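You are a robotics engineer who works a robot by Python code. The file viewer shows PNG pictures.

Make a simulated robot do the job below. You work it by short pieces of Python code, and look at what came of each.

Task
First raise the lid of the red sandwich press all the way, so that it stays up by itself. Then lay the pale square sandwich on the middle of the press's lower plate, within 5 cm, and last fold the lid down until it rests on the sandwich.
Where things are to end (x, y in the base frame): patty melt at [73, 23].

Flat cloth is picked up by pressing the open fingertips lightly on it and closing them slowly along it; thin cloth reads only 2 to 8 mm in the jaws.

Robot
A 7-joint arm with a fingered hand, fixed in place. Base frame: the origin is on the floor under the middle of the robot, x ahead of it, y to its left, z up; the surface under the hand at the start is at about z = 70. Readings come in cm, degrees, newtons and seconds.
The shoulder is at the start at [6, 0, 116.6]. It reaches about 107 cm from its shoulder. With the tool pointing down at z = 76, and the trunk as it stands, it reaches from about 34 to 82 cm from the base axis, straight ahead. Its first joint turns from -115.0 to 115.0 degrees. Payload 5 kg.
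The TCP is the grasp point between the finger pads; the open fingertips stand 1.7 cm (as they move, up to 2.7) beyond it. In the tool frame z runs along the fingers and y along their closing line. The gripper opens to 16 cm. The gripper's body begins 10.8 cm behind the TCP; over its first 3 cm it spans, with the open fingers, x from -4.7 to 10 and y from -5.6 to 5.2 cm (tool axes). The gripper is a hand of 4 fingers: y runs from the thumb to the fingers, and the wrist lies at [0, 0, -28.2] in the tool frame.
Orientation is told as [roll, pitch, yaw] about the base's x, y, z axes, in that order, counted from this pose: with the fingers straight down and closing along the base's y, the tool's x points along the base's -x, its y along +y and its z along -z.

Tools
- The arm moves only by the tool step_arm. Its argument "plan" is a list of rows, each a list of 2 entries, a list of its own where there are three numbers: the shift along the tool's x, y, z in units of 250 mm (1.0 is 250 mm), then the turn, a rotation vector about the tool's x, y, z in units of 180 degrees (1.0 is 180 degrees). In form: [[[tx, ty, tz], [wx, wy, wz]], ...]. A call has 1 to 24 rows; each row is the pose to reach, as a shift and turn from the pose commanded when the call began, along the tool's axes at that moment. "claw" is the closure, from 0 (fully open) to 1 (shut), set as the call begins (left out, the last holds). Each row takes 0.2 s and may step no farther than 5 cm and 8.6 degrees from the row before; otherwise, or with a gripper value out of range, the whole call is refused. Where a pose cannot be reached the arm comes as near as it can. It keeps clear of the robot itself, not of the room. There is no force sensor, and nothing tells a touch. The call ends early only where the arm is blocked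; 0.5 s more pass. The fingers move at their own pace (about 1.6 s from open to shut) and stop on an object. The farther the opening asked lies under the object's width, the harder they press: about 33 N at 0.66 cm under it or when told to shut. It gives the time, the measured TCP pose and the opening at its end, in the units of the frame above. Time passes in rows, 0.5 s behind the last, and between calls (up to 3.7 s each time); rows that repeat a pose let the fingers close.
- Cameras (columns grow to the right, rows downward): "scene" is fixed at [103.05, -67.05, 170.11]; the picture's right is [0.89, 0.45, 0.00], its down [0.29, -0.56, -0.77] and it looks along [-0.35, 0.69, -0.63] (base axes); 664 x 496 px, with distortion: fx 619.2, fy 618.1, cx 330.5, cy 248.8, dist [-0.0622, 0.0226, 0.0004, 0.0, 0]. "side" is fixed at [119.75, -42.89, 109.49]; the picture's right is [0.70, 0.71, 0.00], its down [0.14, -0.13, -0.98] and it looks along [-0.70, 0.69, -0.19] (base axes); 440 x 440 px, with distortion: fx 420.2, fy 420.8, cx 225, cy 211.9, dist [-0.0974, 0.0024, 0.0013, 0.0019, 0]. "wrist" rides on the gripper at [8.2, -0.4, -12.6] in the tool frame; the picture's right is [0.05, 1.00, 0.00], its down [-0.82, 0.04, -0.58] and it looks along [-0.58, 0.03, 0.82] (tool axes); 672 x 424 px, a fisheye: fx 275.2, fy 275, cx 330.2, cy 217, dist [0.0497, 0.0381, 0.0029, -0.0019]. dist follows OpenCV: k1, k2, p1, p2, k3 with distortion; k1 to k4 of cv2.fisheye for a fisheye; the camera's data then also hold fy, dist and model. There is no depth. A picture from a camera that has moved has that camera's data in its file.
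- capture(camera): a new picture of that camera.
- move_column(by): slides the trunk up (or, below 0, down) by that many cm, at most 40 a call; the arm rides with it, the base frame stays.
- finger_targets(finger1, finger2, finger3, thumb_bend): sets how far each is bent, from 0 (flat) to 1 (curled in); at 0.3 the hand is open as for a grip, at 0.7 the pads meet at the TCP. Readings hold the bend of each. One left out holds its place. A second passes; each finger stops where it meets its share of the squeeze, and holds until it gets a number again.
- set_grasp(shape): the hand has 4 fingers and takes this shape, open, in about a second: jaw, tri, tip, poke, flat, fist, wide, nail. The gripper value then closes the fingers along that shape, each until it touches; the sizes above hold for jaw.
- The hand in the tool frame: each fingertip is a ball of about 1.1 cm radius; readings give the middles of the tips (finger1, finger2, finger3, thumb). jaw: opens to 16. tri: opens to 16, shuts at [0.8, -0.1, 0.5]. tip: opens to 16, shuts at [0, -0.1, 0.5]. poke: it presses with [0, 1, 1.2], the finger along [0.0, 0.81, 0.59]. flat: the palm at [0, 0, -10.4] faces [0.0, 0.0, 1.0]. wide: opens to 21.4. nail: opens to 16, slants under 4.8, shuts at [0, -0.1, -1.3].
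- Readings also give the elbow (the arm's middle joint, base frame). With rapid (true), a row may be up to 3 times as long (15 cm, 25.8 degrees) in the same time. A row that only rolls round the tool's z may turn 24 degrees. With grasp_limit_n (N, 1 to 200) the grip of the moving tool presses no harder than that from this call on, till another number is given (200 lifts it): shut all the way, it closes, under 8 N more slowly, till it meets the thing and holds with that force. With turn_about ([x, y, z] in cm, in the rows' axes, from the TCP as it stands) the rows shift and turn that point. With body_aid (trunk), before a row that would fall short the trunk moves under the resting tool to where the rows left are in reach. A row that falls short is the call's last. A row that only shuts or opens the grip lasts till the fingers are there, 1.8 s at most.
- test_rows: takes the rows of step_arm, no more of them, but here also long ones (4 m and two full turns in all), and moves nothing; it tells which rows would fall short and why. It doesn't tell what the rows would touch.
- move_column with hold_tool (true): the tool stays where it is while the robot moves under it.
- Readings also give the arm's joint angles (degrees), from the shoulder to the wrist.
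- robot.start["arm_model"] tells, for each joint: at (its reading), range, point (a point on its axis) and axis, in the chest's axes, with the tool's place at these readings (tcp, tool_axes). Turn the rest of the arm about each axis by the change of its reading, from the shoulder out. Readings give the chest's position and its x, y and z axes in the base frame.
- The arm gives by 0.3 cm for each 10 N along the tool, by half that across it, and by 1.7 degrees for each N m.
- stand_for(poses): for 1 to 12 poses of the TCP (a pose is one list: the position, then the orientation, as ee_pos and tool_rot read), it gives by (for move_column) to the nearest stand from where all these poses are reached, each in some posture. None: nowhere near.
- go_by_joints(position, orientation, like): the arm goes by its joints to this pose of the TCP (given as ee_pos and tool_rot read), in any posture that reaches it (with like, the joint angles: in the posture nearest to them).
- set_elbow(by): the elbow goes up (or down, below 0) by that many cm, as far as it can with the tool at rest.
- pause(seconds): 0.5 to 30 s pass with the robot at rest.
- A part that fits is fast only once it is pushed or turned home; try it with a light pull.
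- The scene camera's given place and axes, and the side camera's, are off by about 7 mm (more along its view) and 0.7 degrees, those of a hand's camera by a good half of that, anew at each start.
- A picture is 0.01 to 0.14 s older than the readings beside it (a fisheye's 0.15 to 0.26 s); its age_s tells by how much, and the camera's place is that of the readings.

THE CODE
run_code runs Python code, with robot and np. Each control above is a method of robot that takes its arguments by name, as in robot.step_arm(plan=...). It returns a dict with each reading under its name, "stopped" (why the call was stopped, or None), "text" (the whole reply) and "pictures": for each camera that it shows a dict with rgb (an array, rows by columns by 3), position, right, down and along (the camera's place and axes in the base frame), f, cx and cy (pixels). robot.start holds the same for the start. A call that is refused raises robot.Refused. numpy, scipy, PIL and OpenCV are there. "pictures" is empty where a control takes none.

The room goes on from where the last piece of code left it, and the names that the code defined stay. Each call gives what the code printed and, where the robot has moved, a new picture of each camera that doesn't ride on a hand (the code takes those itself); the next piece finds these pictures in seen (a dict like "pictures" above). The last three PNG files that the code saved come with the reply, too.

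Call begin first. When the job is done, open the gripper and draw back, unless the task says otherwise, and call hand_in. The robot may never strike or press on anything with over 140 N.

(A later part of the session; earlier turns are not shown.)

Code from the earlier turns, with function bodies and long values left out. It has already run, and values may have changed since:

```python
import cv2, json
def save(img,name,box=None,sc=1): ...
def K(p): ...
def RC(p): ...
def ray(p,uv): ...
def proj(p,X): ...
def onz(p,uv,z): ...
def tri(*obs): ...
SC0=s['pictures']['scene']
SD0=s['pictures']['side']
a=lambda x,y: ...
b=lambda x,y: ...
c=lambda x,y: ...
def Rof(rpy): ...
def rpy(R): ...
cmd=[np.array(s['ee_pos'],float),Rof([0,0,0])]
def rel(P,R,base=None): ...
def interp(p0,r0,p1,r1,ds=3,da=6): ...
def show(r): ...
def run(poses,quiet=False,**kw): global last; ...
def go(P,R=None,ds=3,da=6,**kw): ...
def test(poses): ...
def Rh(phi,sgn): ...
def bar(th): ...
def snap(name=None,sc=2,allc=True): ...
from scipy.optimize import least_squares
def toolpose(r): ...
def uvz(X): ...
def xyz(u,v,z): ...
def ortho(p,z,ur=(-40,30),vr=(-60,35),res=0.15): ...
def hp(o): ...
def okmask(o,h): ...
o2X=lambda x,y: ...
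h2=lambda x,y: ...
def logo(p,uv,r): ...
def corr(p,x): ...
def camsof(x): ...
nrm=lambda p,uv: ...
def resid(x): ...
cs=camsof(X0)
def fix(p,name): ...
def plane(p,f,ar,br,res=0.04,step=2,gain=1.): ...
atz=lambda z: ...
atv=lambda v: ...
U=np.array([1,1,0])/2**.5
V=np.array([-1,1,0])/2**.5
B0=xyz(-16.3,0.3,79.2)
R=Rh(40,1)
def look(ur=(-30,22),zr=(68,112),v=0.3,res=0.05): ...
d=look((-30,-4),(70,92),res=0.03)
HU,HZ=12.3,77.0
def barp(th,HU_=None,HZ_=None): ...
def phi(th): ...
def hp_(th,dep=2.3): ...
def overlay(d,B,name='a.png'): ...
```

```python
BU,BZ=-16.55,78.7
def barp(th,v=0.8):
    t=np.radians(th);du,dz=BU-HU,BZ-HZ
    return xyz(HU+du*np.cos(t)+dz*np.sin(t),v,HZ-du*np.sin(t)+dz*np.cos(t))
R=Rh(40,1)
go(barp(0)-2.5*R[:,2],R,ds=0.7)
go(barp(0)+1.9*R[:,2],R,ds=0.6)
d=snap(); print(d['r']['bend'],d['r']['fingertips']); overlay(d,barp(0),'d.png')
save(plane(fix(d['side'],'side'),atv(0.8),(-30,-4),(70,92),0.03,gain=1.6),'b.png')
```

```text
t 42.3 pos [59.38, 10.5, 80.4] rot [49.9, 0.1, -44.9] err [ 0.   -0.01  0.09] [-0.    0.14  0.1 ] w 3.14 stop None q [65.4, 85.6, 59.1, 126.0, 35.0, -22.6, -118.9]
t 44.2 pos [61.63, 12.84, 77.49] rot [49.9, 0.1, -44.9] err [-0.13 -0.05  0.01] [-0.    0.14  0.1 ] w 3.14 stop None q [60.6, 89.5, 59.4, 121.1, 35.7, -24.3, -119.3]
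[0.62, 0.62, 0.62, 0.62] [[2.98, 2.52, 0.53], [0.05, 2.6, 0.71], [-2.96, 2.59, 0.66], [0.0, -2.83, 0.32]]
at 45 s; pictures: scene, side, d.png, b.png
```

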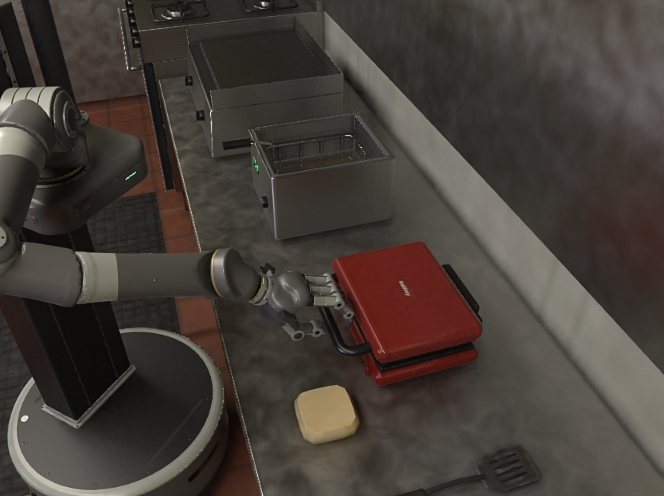

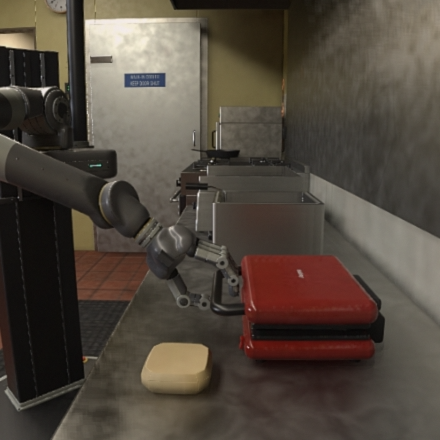

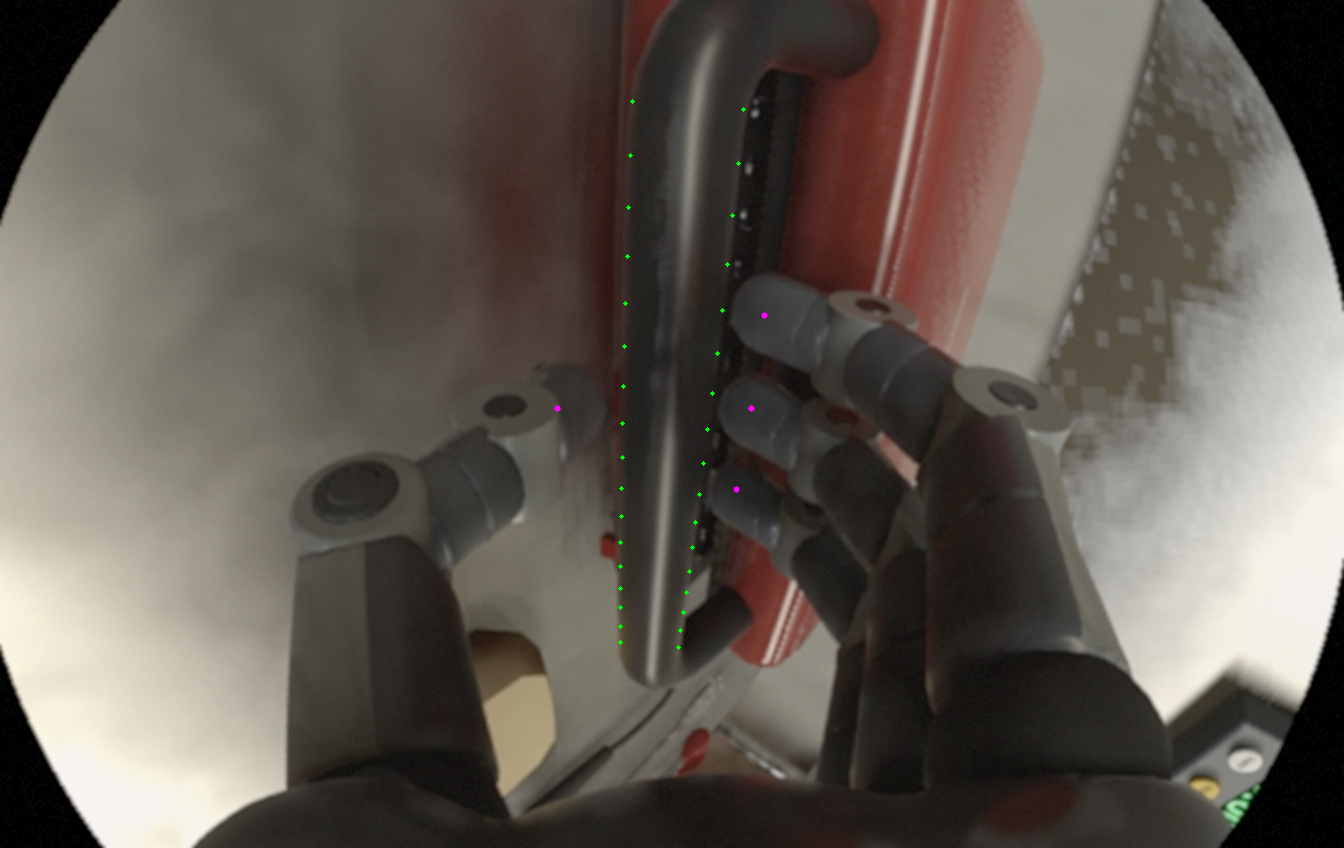

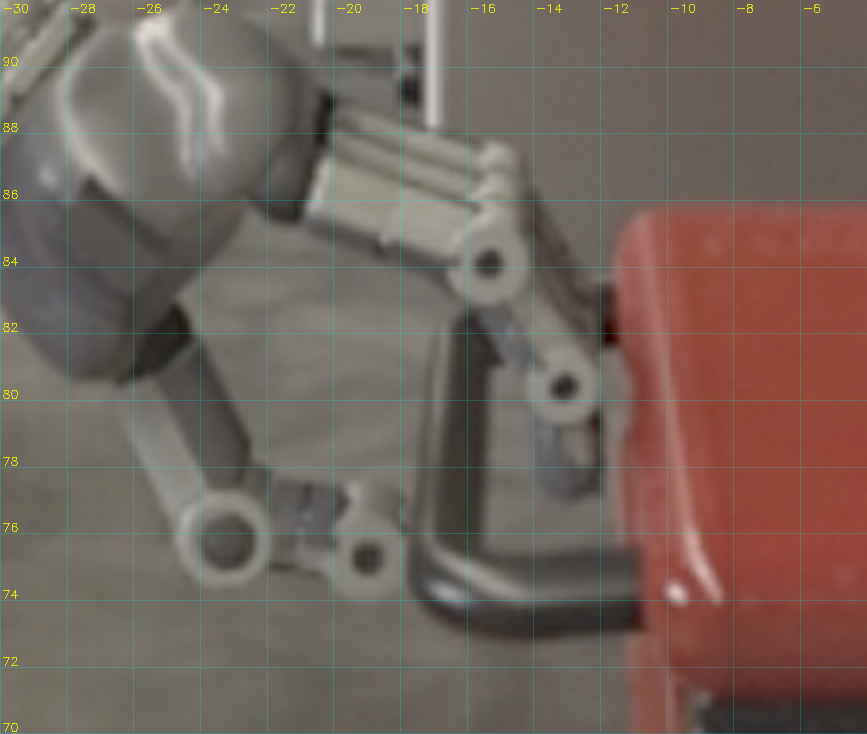

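```python
r=run([tuple(cmd)]*3,claw=0.9); 
r=run([hp_(0,2.2)]*3,claw=0.97); print(r['bend'],r['fingertips'])
r=run([hp_(t,2.3) for t in np.arange(1,18.1,1)])
d=look()
overlay(d,barp(18))
```

```text
t 46.9 pos [61.62, 12.81, 77.48] rot [49.9, 0.1, -44.9] err [-0.14 -0.08  0.  ] [-0.    0.14  0.1 ] w 1.56 stop None q [60.7, 89.5, 59.4, 121.1, 35.6, -24.3, -119.3]
t 47.8 pos [61.94, 13.05, 77.31] rot [49.9, 0.1, -44.9] err [ 0.02 -0.    0.02] [-0.    0.14  0.1 ] w 0.36 stop None q [60.2, 89.8, 59.4, 120.6, 35.5, -24.3, -119.1]
[0.69, 0.69, 0.69, 0.69] [[3.04, 1.31, 0.73], [0.05, 1.34, 0.54], [-3.0, 1.27, 0.69], [0.05, -1.47, 0.38]]
t 51.7 pos [63.26, 14.55, 85.98] rot [48.8, 0.1, -45.0] err [-0.06  0.1  -0.03] [ 0.28 -0.14 -0.  ] w 0.44 stop None q [56.6, 75.4, 64.3, 123.7, 47.0, -22.6, -115.9]
tcp [-12.87   0.91  85.98] bend [0.69, 0.69, 0.69, 0.69] tips [[3.04, 1.31, 0.73], [0.05, 1.34, 0.54], [-3.0, 1.27, 0.69], [0.05, -1.47, 0.38]] w 0.41
at 53 s; pictures: scene, side, b.png, c.png, a.png
```

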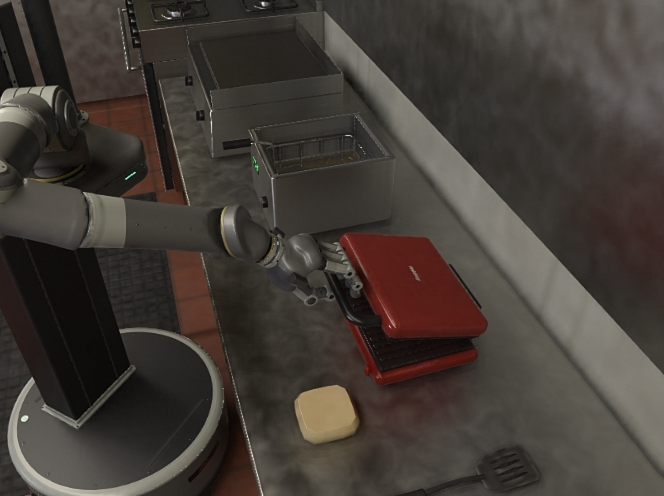

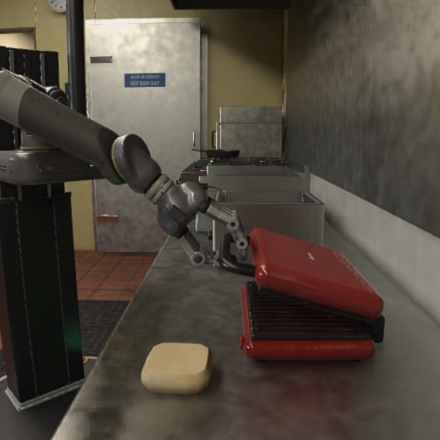

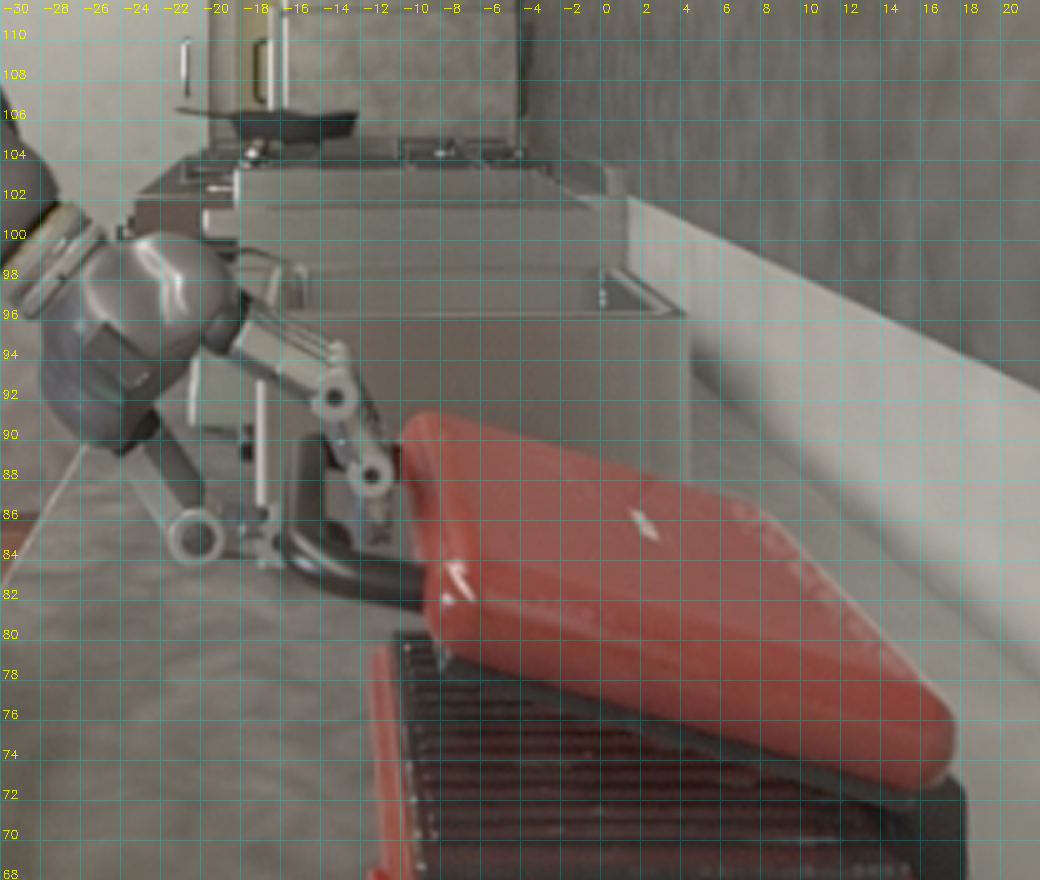

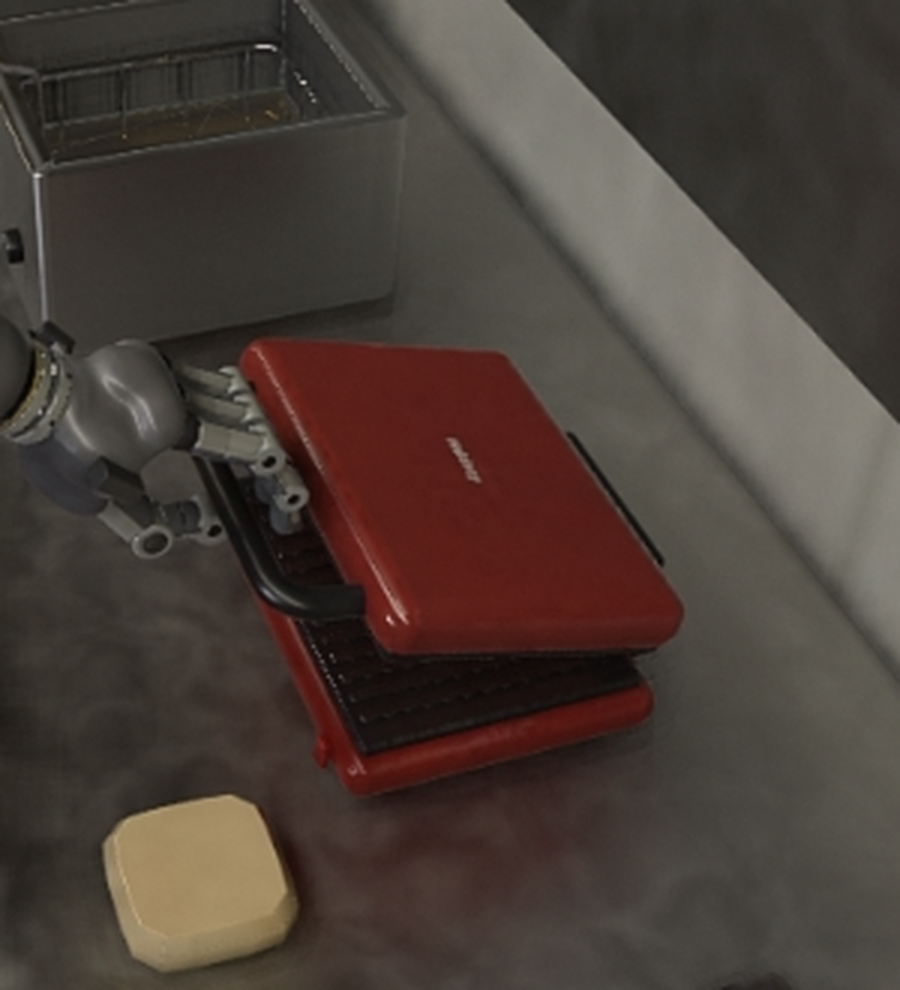

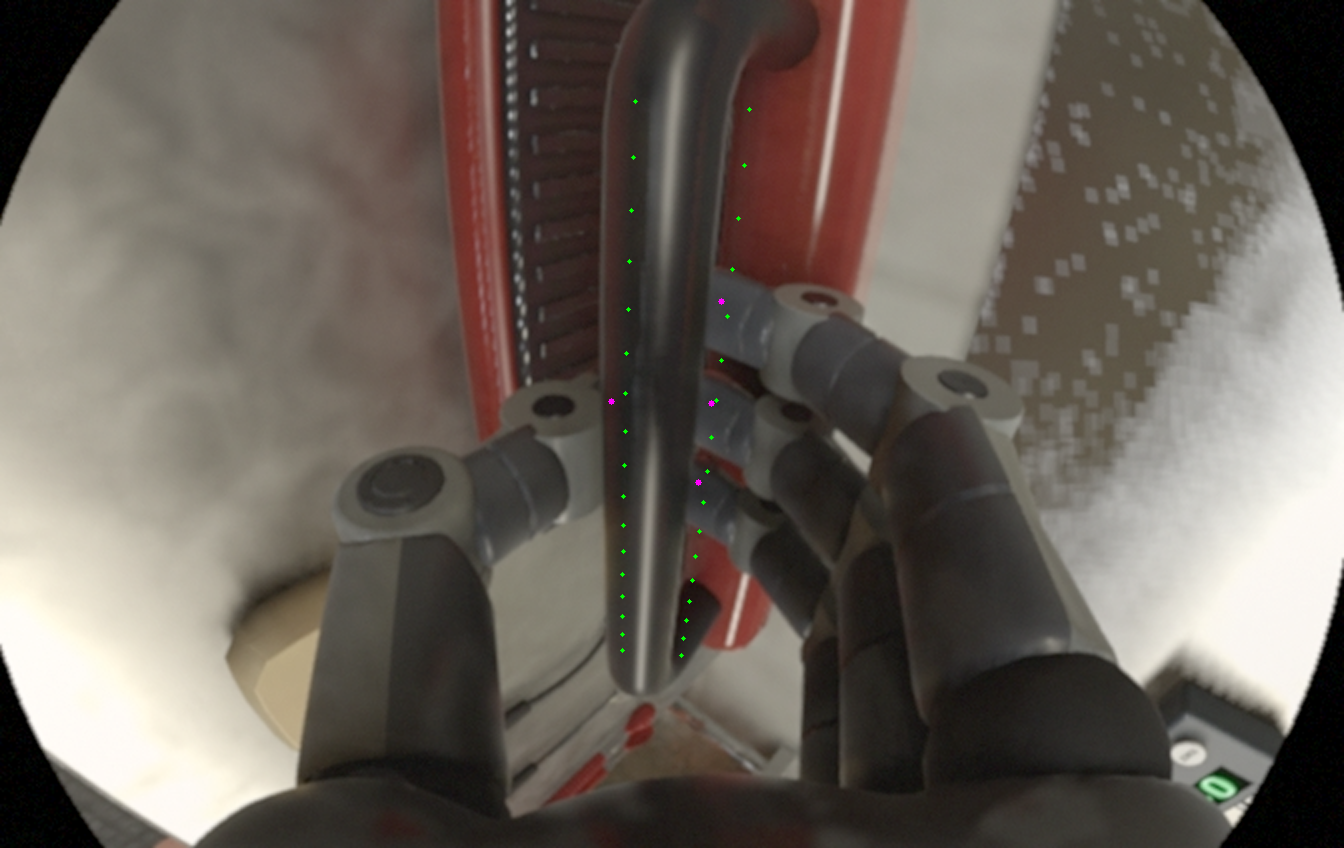

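```python
d18=d
r=run([hp_(t,2.3) for t in np.arange(19,40.1,1.5)])
d40=d=look(v=-13.8)
overlay(d,barp(40))
def onv(p,uv,v):
    o,dd=ray(p,uv); return uvz(o+dd*(v-uvz(o)[1])/(dd@V))
def rot2(pt,th,hu,hz):
    t=np.radians(th);du,dz=pt[0]-hu,pt[1]-hz
    return np.array([hu+du*np.cos(t)+dz*np.sin(t),hz-du*np.sin(t)+dz*np.cos(t)])
for dd,th in((dict(scene=SC0,side=SD0),0),(d18,17),(d40,39)):
    g=rot2((0.3,82.14),th,HU,HZ);G=xyz(g[0],0.43,g[1]);o=[]
    for n,rr in(('scene',12),('side',8)):
        p=fix(dd[n],n);uv=logo(p,proj(p,G)[0],rr);o.append(onv(p,uv,0.43))
    print(th,g,o)
```

```text
t 56.2 pos [67.38, 18.61, 95.36] rot [46.7, -0.1, -44.8] err [-0.08  0.02  0.09] [-0.05 -0.09  0.2 ] w 0.45 stop None q [43.3, 51.5, 59.9, 117.5, 66.1, -8.1, -118.1]
tcp [-7.11  0.86 95.37] bend [0.69, 0.69, 0.69, 0.69] tips [[3.04, 1.31, 0.73], [0.05, 1.34, 0.54], [-3.0, 1.27, 0.69], [0.01, -1.51, 0.57]] w 0.33
0 [ 0.3  82.14] [array([ 0.35,  0.43, 82.08]), array([ 0.29,  0.43, 82.15])]
17 [ 2.33 85.42] [array([ 2.27,  0.43, 85.72]), array([ 2.25,  0.43, 85.72])]
39 [ 6.21 88.55] [array([ 6.37,  0.43, 90.17]), array([ 7.  ,  0.43, 88.39])]
at 57 s; pictures: scene, side, b.png, c.png, a.png
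```

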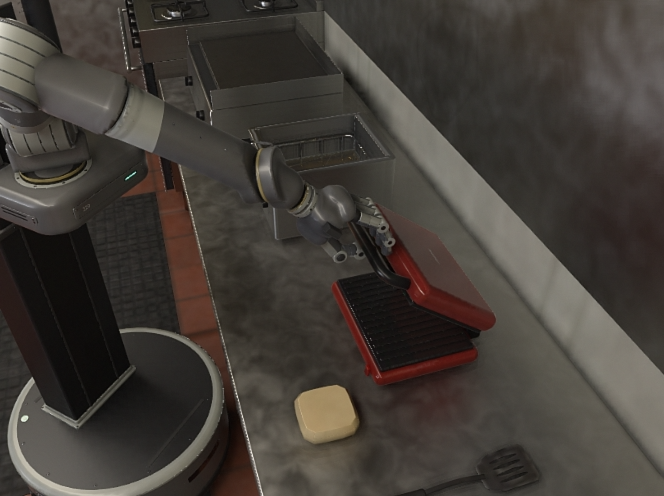

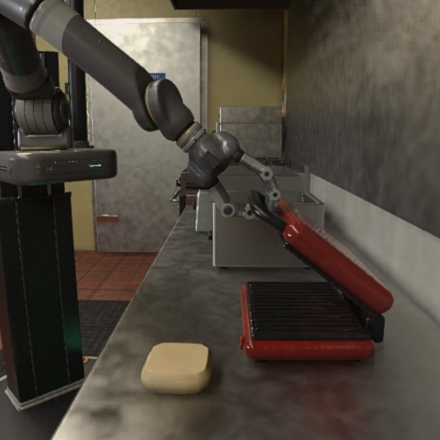

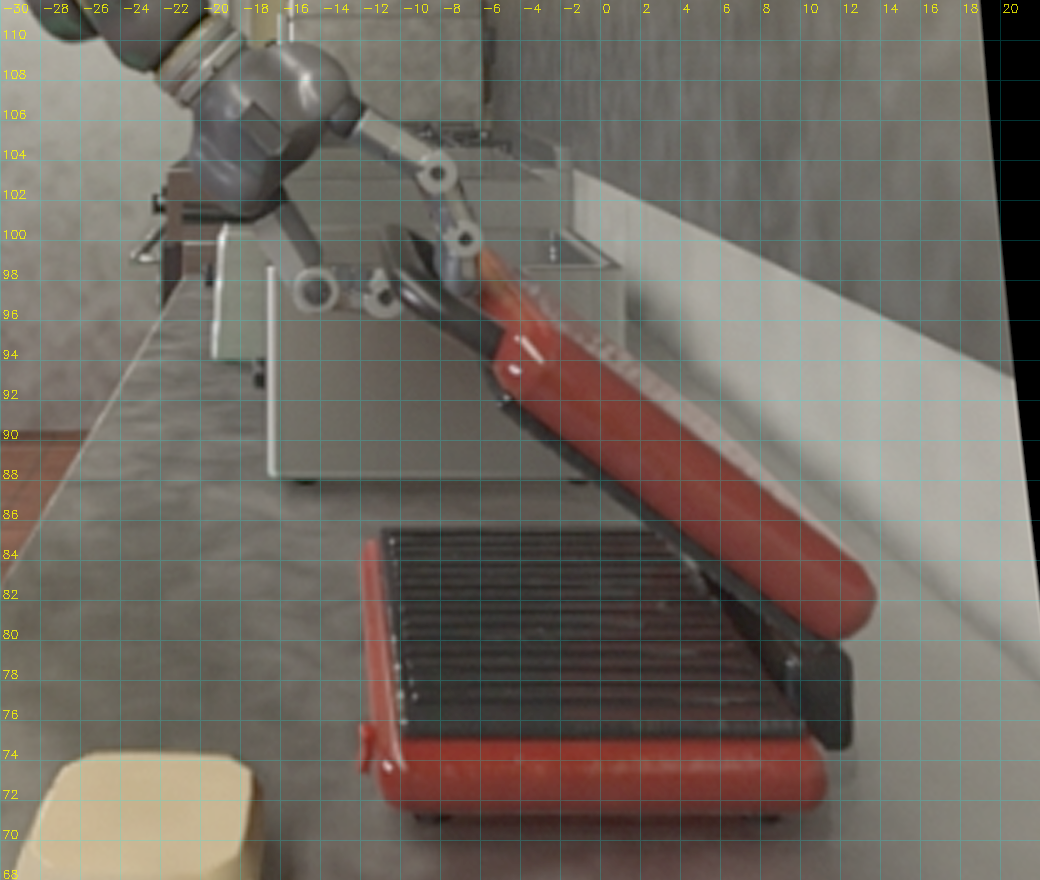

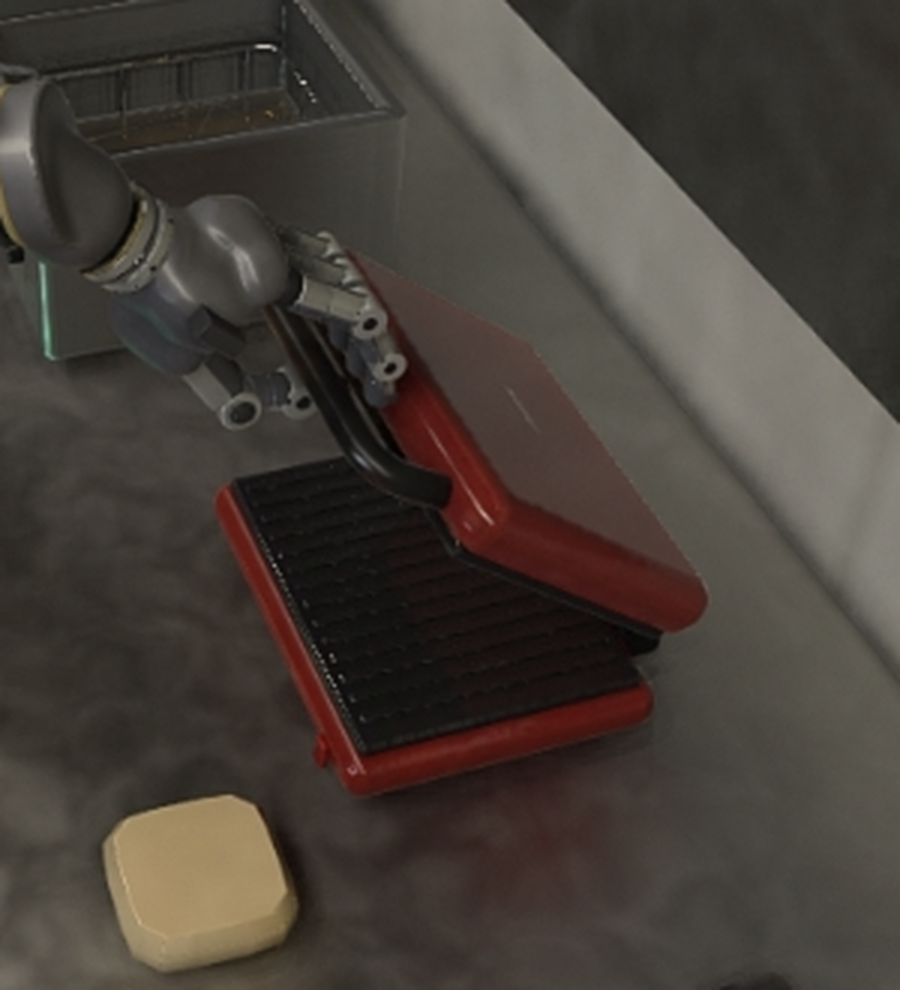

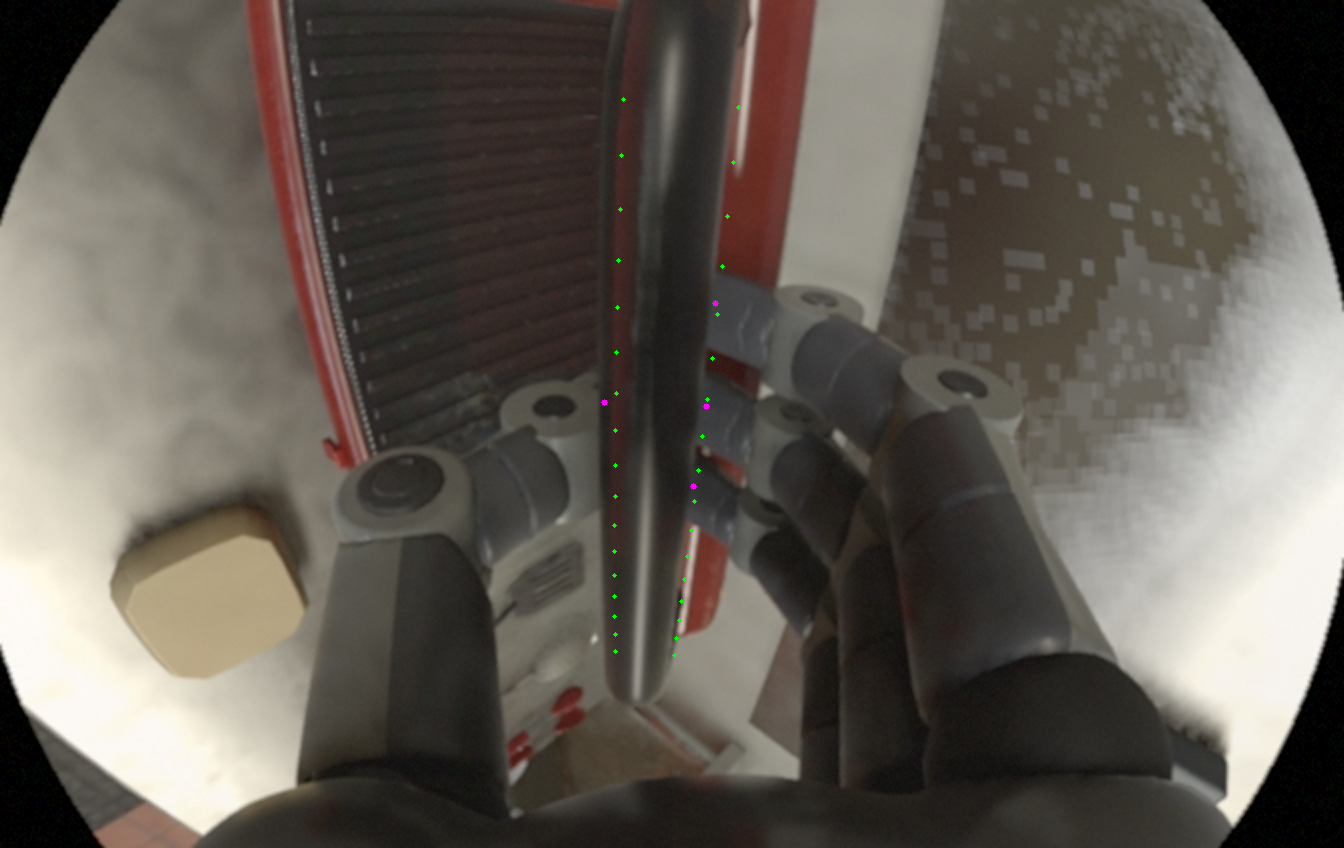

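```python
def rededges(p,box):
    f=cv2.resize(p['rgb'],None,fx=3,fy=3,interpolation=cv2.INTER_CUBIC).astype(np.float32)
    m=((f[...,0]-(f[...,1]+f[...,2])/2)>24)&(np.abs(f[...,1]-f[...,2])<18)
    cn,_=cv2.findContours(m.astype(np.uint8),cv2.RETR_LIST,cv2.CHAIN_APPROX_NONE)
    q=np.vstack([c_[::5,0] for c_ in cn if len(c_)>200]).astype(float);q=(q+.5)/3-.5
    q=q[(q[:,0]>box[0])&(q[:,0]<box[2])&(q[:,1]>box[1])&(q[:,1]<box[3])]
    D=np.array([ray(p,uv)[1] for uv in q]);return q,uvz(p['position']),np.c_[D@U,D@V,D[:,2]]
def sdfray(o,D,th,g):
    hu,hz,uc,vc,zc,ha,hb,hc,rr=g
    t=np.radians(th);M=np.array([[np.cos(t),0,-np.sin(t)],[0,1,0],[np.sin(t),0,np.cos(t)]])
    h=np.array([hu,0,hz]);o2=M@(o-h)+h-[uc,vc,zc];D2=D@M.T
    t0=-(D2@o2);lo=t0-25;hi=t0+25
    def f(tt):
        q=np.abs(o2+D2*tt[:,None])-(np.array([ha,hb,hc])-rr);return np.linalg.norm(np.maximum(q,0),axis=1)+np.minimum(q.max(1),0)-rr
    for _ in range(30):
        m1=lo+(hi-lo)/3;m2=hi-(hi-lo)/3;k=f(m1)<f(m2);hi=np.where(k,m2,hi);lo=np.where(k,lo,m1)
    return f((lo+hi)/2)
def edges(dd): return [rededges(fix(dd['scene'],'scene'),(300,130,600,400)),rededges(fix(dd['side'],'side'),(225,130,440,370))]
G=np.array([13.,77,0.3,0.3,80,11.4,14.7,2.1,1.5])
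LV=[edges(dict(scene=SC0,side=SD0)),edges(d18),edges(d40)];TH=[0,16.5,38]
def fitall():
    global G,TH
    for thr in(0.9,0.6,0.4,0.3):
        sel=[[np.abs(sdfray(o,D,t,G))<thr for q,o,D in e] for e,t in zip(LV,TH)]
        def f(x): return np.concatenate([sdfray(o,D[k],t,x[:9]) for e,t,ks in zip(LV,[0]+list(x[9:]),sel) for (q,o,D),k in zip(e,ks)])
        so=least_squares(f,np.r_[G,TH[1:]],loss='soft_l1',f_scale=0.1,diff_step=1e-4);G=so.x[:9];TH=[0]+list(so.x[9:])
    print(G,np.array(TH),np.std(so.fun),[[int(k.sum()) for k in ks] for ks in sel])
fitall()
```

```text
[13.46 77.52  0.03  0.15 80.1  11.31 14.98  2.14  1.95] [ 0.   16.6  38.08] 0.06484469560445494 [[202, 195], [199, 198], [78, 97]]
at 57 s; pictures: none, as the robot has not moved
```

```python
HU,HZ=G[0],G[1]
def phi(th): return np.interp(th,[0,60,110],[40,45,48])
print(uvz(hp_(40)[0]),uvz(cmd[0]))
test([hp_(t) for t in range(40,116,5)])
r=run([hp_(t,2.3) for t in np.arange(40,70.1,1.5)])
d70=d=look(ur=(-20,32),zr=(68,120),v=-13.8)
LV.append(edges(d));TH.append(69);fitall()
overlay(d,barp(TH[-1]))
```

```text
[-7.1   0.8  96.14] [-7.03  0.8  95.27]
would fall short: row 16 (row 16: the arm is stretched; short by 2.1 cm and 0.0 degrees; no clear posture reaches the last pose from here; it does with the tool turned by [21.0, -21.0, 0.0] degrees about the base axes; with body_aid the robot looks for a place from which the rows are in reach)
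fingertips at the last pose, as now bent (base frame): [[91.7, 47.1, 102.9], [93.8, 44.9, 103.0], [95.9, 42.8, 102.9], [92.3, 43.4, 101.2]]
t 61.9 pos [76.63, 27.91, 104.47] rot [44.5, 0.0, -45.0] err [ 0.01  0.16 -0.01] [ 0.07 -0.07  0.  ] w 0.39 stop None q [-4.7, 34.4, 12.2, 93.9, 44.1, 23.5, -81.3]
tcp [  6.04   0.89 104.44] bend [0.69, 0.69, 0.69, 0.69] tips [[3.04, 1.31, 0.73], [0.05, 1.34, 0.54], [-3.0, 1.27, 0.69], [0.05, -1.53, 0.36]] w 0.42
[13.45 77.56  0.04  0.15 80.09 11.3  14.97  2.14  1.92] [ 0.   16.63 38.16 69.06] 0.06422594391436862 [[202, 194], [199, 198], [78, 97], [64, 93]]
at 63 s; pictures: scene, side, b.png, c.png, a.png
```

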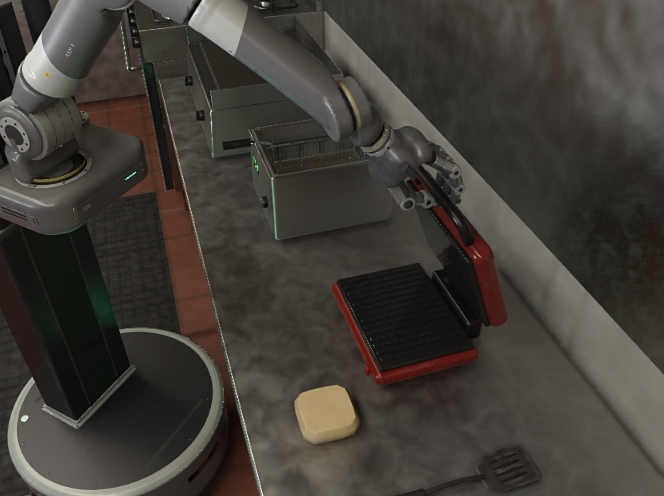

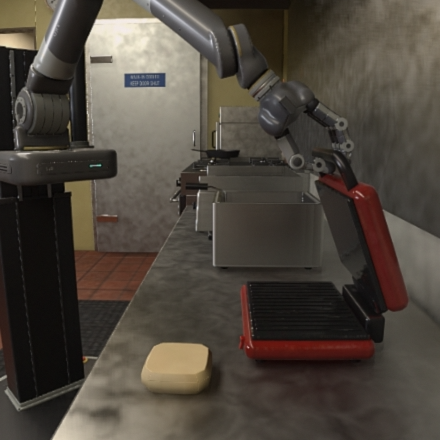

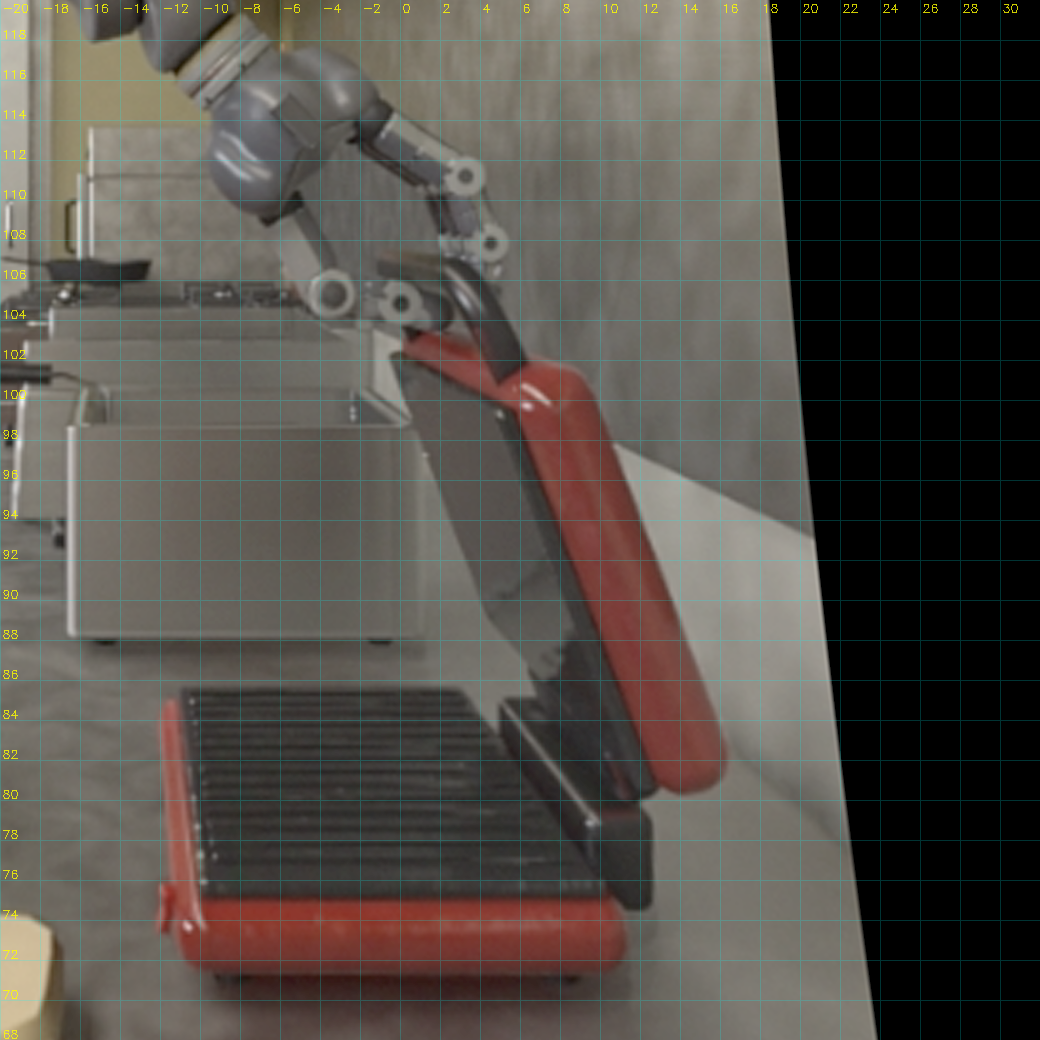

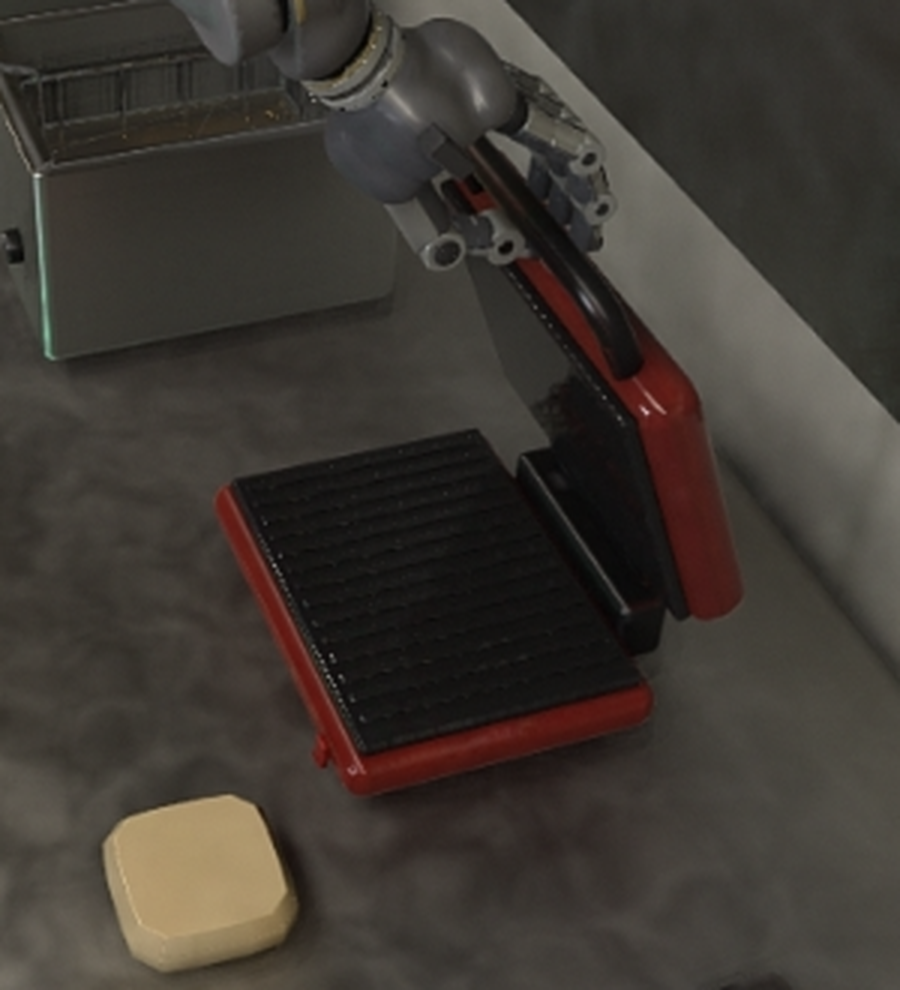

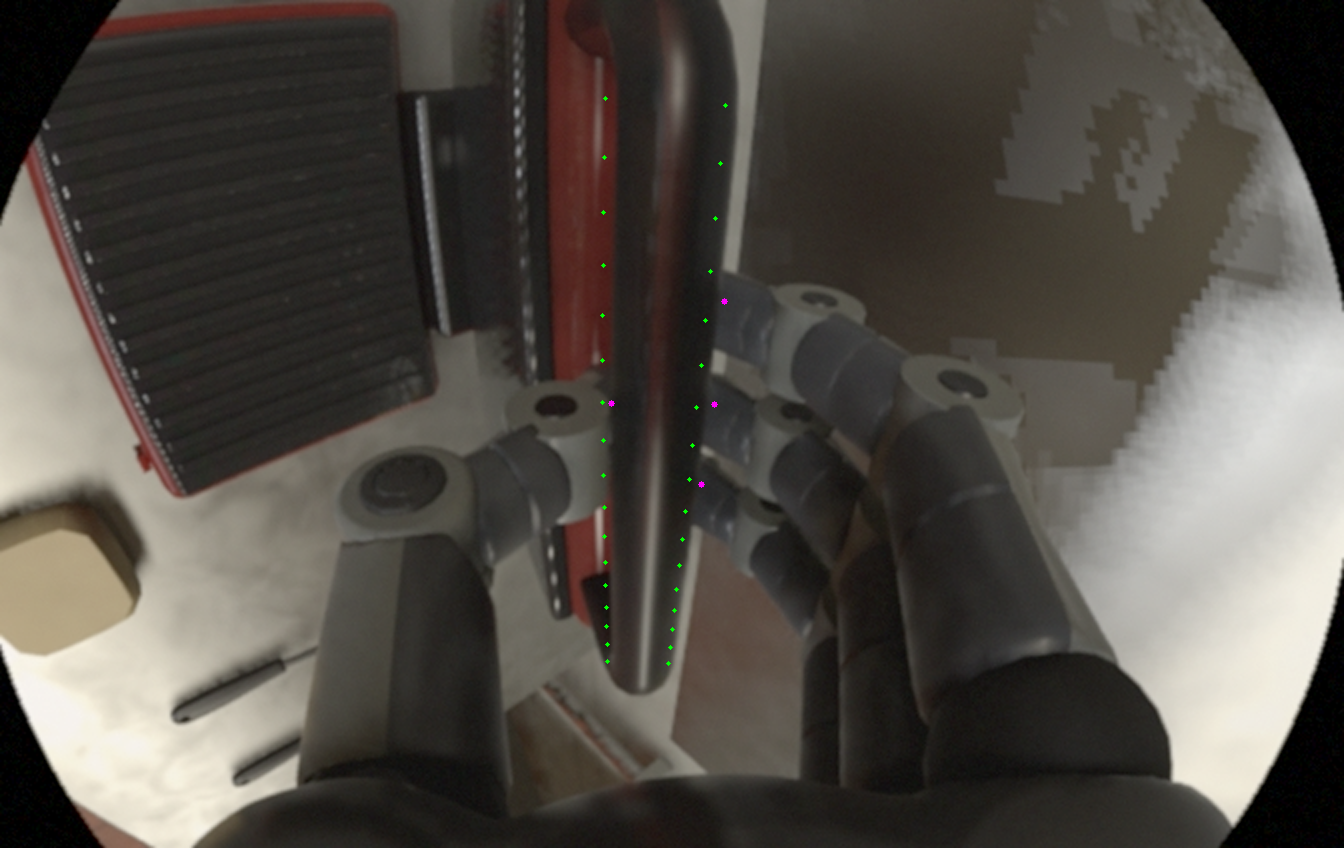

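```python
def lidang(d,t0,span=8):
    e=edges(d);ts=np.arange(t0-span,t0+span+.01,0.5)
    sc=[sum(np.exp(-(sdfray(o,D,t,G)/0.2)**2).sum() for q,o,D in e) for t in ts];t=ts[int(np.argmax(sc))]
    ks=[np.abs(sdfray(o,D,t,G))<0.35 for q,o,D in e]
    so=least_squares(lambda x:np.concatenate([sdfray(o,D[k],x[0]-10,G) for (q,o,D),k in zip(e,ks)]),[t+10],loss='soft_l1',f_scale=.1,diff_step=1e-4)
    return round(so.x[0]-10,2),round(float(np.std(so.fun)),3),len(so.fun)
def baseshift(d):
    a0=SC0['rgb'][362:392,360:450].astype(np.float32);a1=d['scene']['rgb'][352:402,350:460].astype(np.float32)
    ch=lambda x:x[...,0]-x[...,1]
    m=cv2.matchTemplate(ch(a1),ch(d70['scene']['rgb'][362:392,360:450].astype(np.float32)),cv2.TM_CCOEFF_NORMED);_,mx,_,l=cv2.minMaxLoc(m);return l[0]-10,l[1]-10,round(mx,2)
th=70;prev=69
for nxt in(88,92,95,98,101,104):
    r=run([hp_(t,2.3) for t in np.arange(th+1,nxt+.01,1)],quiet=True);th=nxt
    d=snap();an=lidang(d,th);print(th,an,baseshift(d),np.array(r['ee_pos'])-cmd[0],d['r']['width'],d['r']['bend'])
    if an[0]-prev<1.5: break
    prev=an[0]
d=look(ur=(-20,32),zr=(68,120),v=-13.8);overlay(d,barp(an[0]))
```

```text
88 (np.float64(89.03), 0.098, 195) (0, 0, 1.0) [ 0.08  0.02 -0.06] 0.31 [0.69, 0.69, 0.69, 0.69]
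92 (np.float64(93.11), 0.103, 206) (0, 0, 1.0) [0.06 0.09 0.03] 0.45 [0.69, 0.69, 0.69, 0.69]
95 (np.float64(96.2), 0.113, 210) (0, 0, 1.0) [-0.07  0.18  0.11] 0.49 [0.69, 0.69, 0.69, 0.69]
98 (np.float64(99.03), 0.101, 188) (0, 0, 1.0) [0.06 0.04 0.17] 0.43 [0.69, 0.69, 0.69, 0.69]
101 (np.float64(99.93), 0.1, 184) (0, 0, 1.0) [ 0.01 -0.02  0.08] 0.54 [0.69, 0.69, 0.69, 0.69]
tcp [ 21.91   0.81 105.11] bend [0.69, 0.69, 0.69, 0.69] tips [[3.01, 1.33, 0.54], [0.04, 1.37, 0.53], [-2.98, 1.31, 0.6], [0.01, -1.57, 0.54]] w 0.44
at 77 s; pictures: scene, side, b.png, c.png, a.png
```

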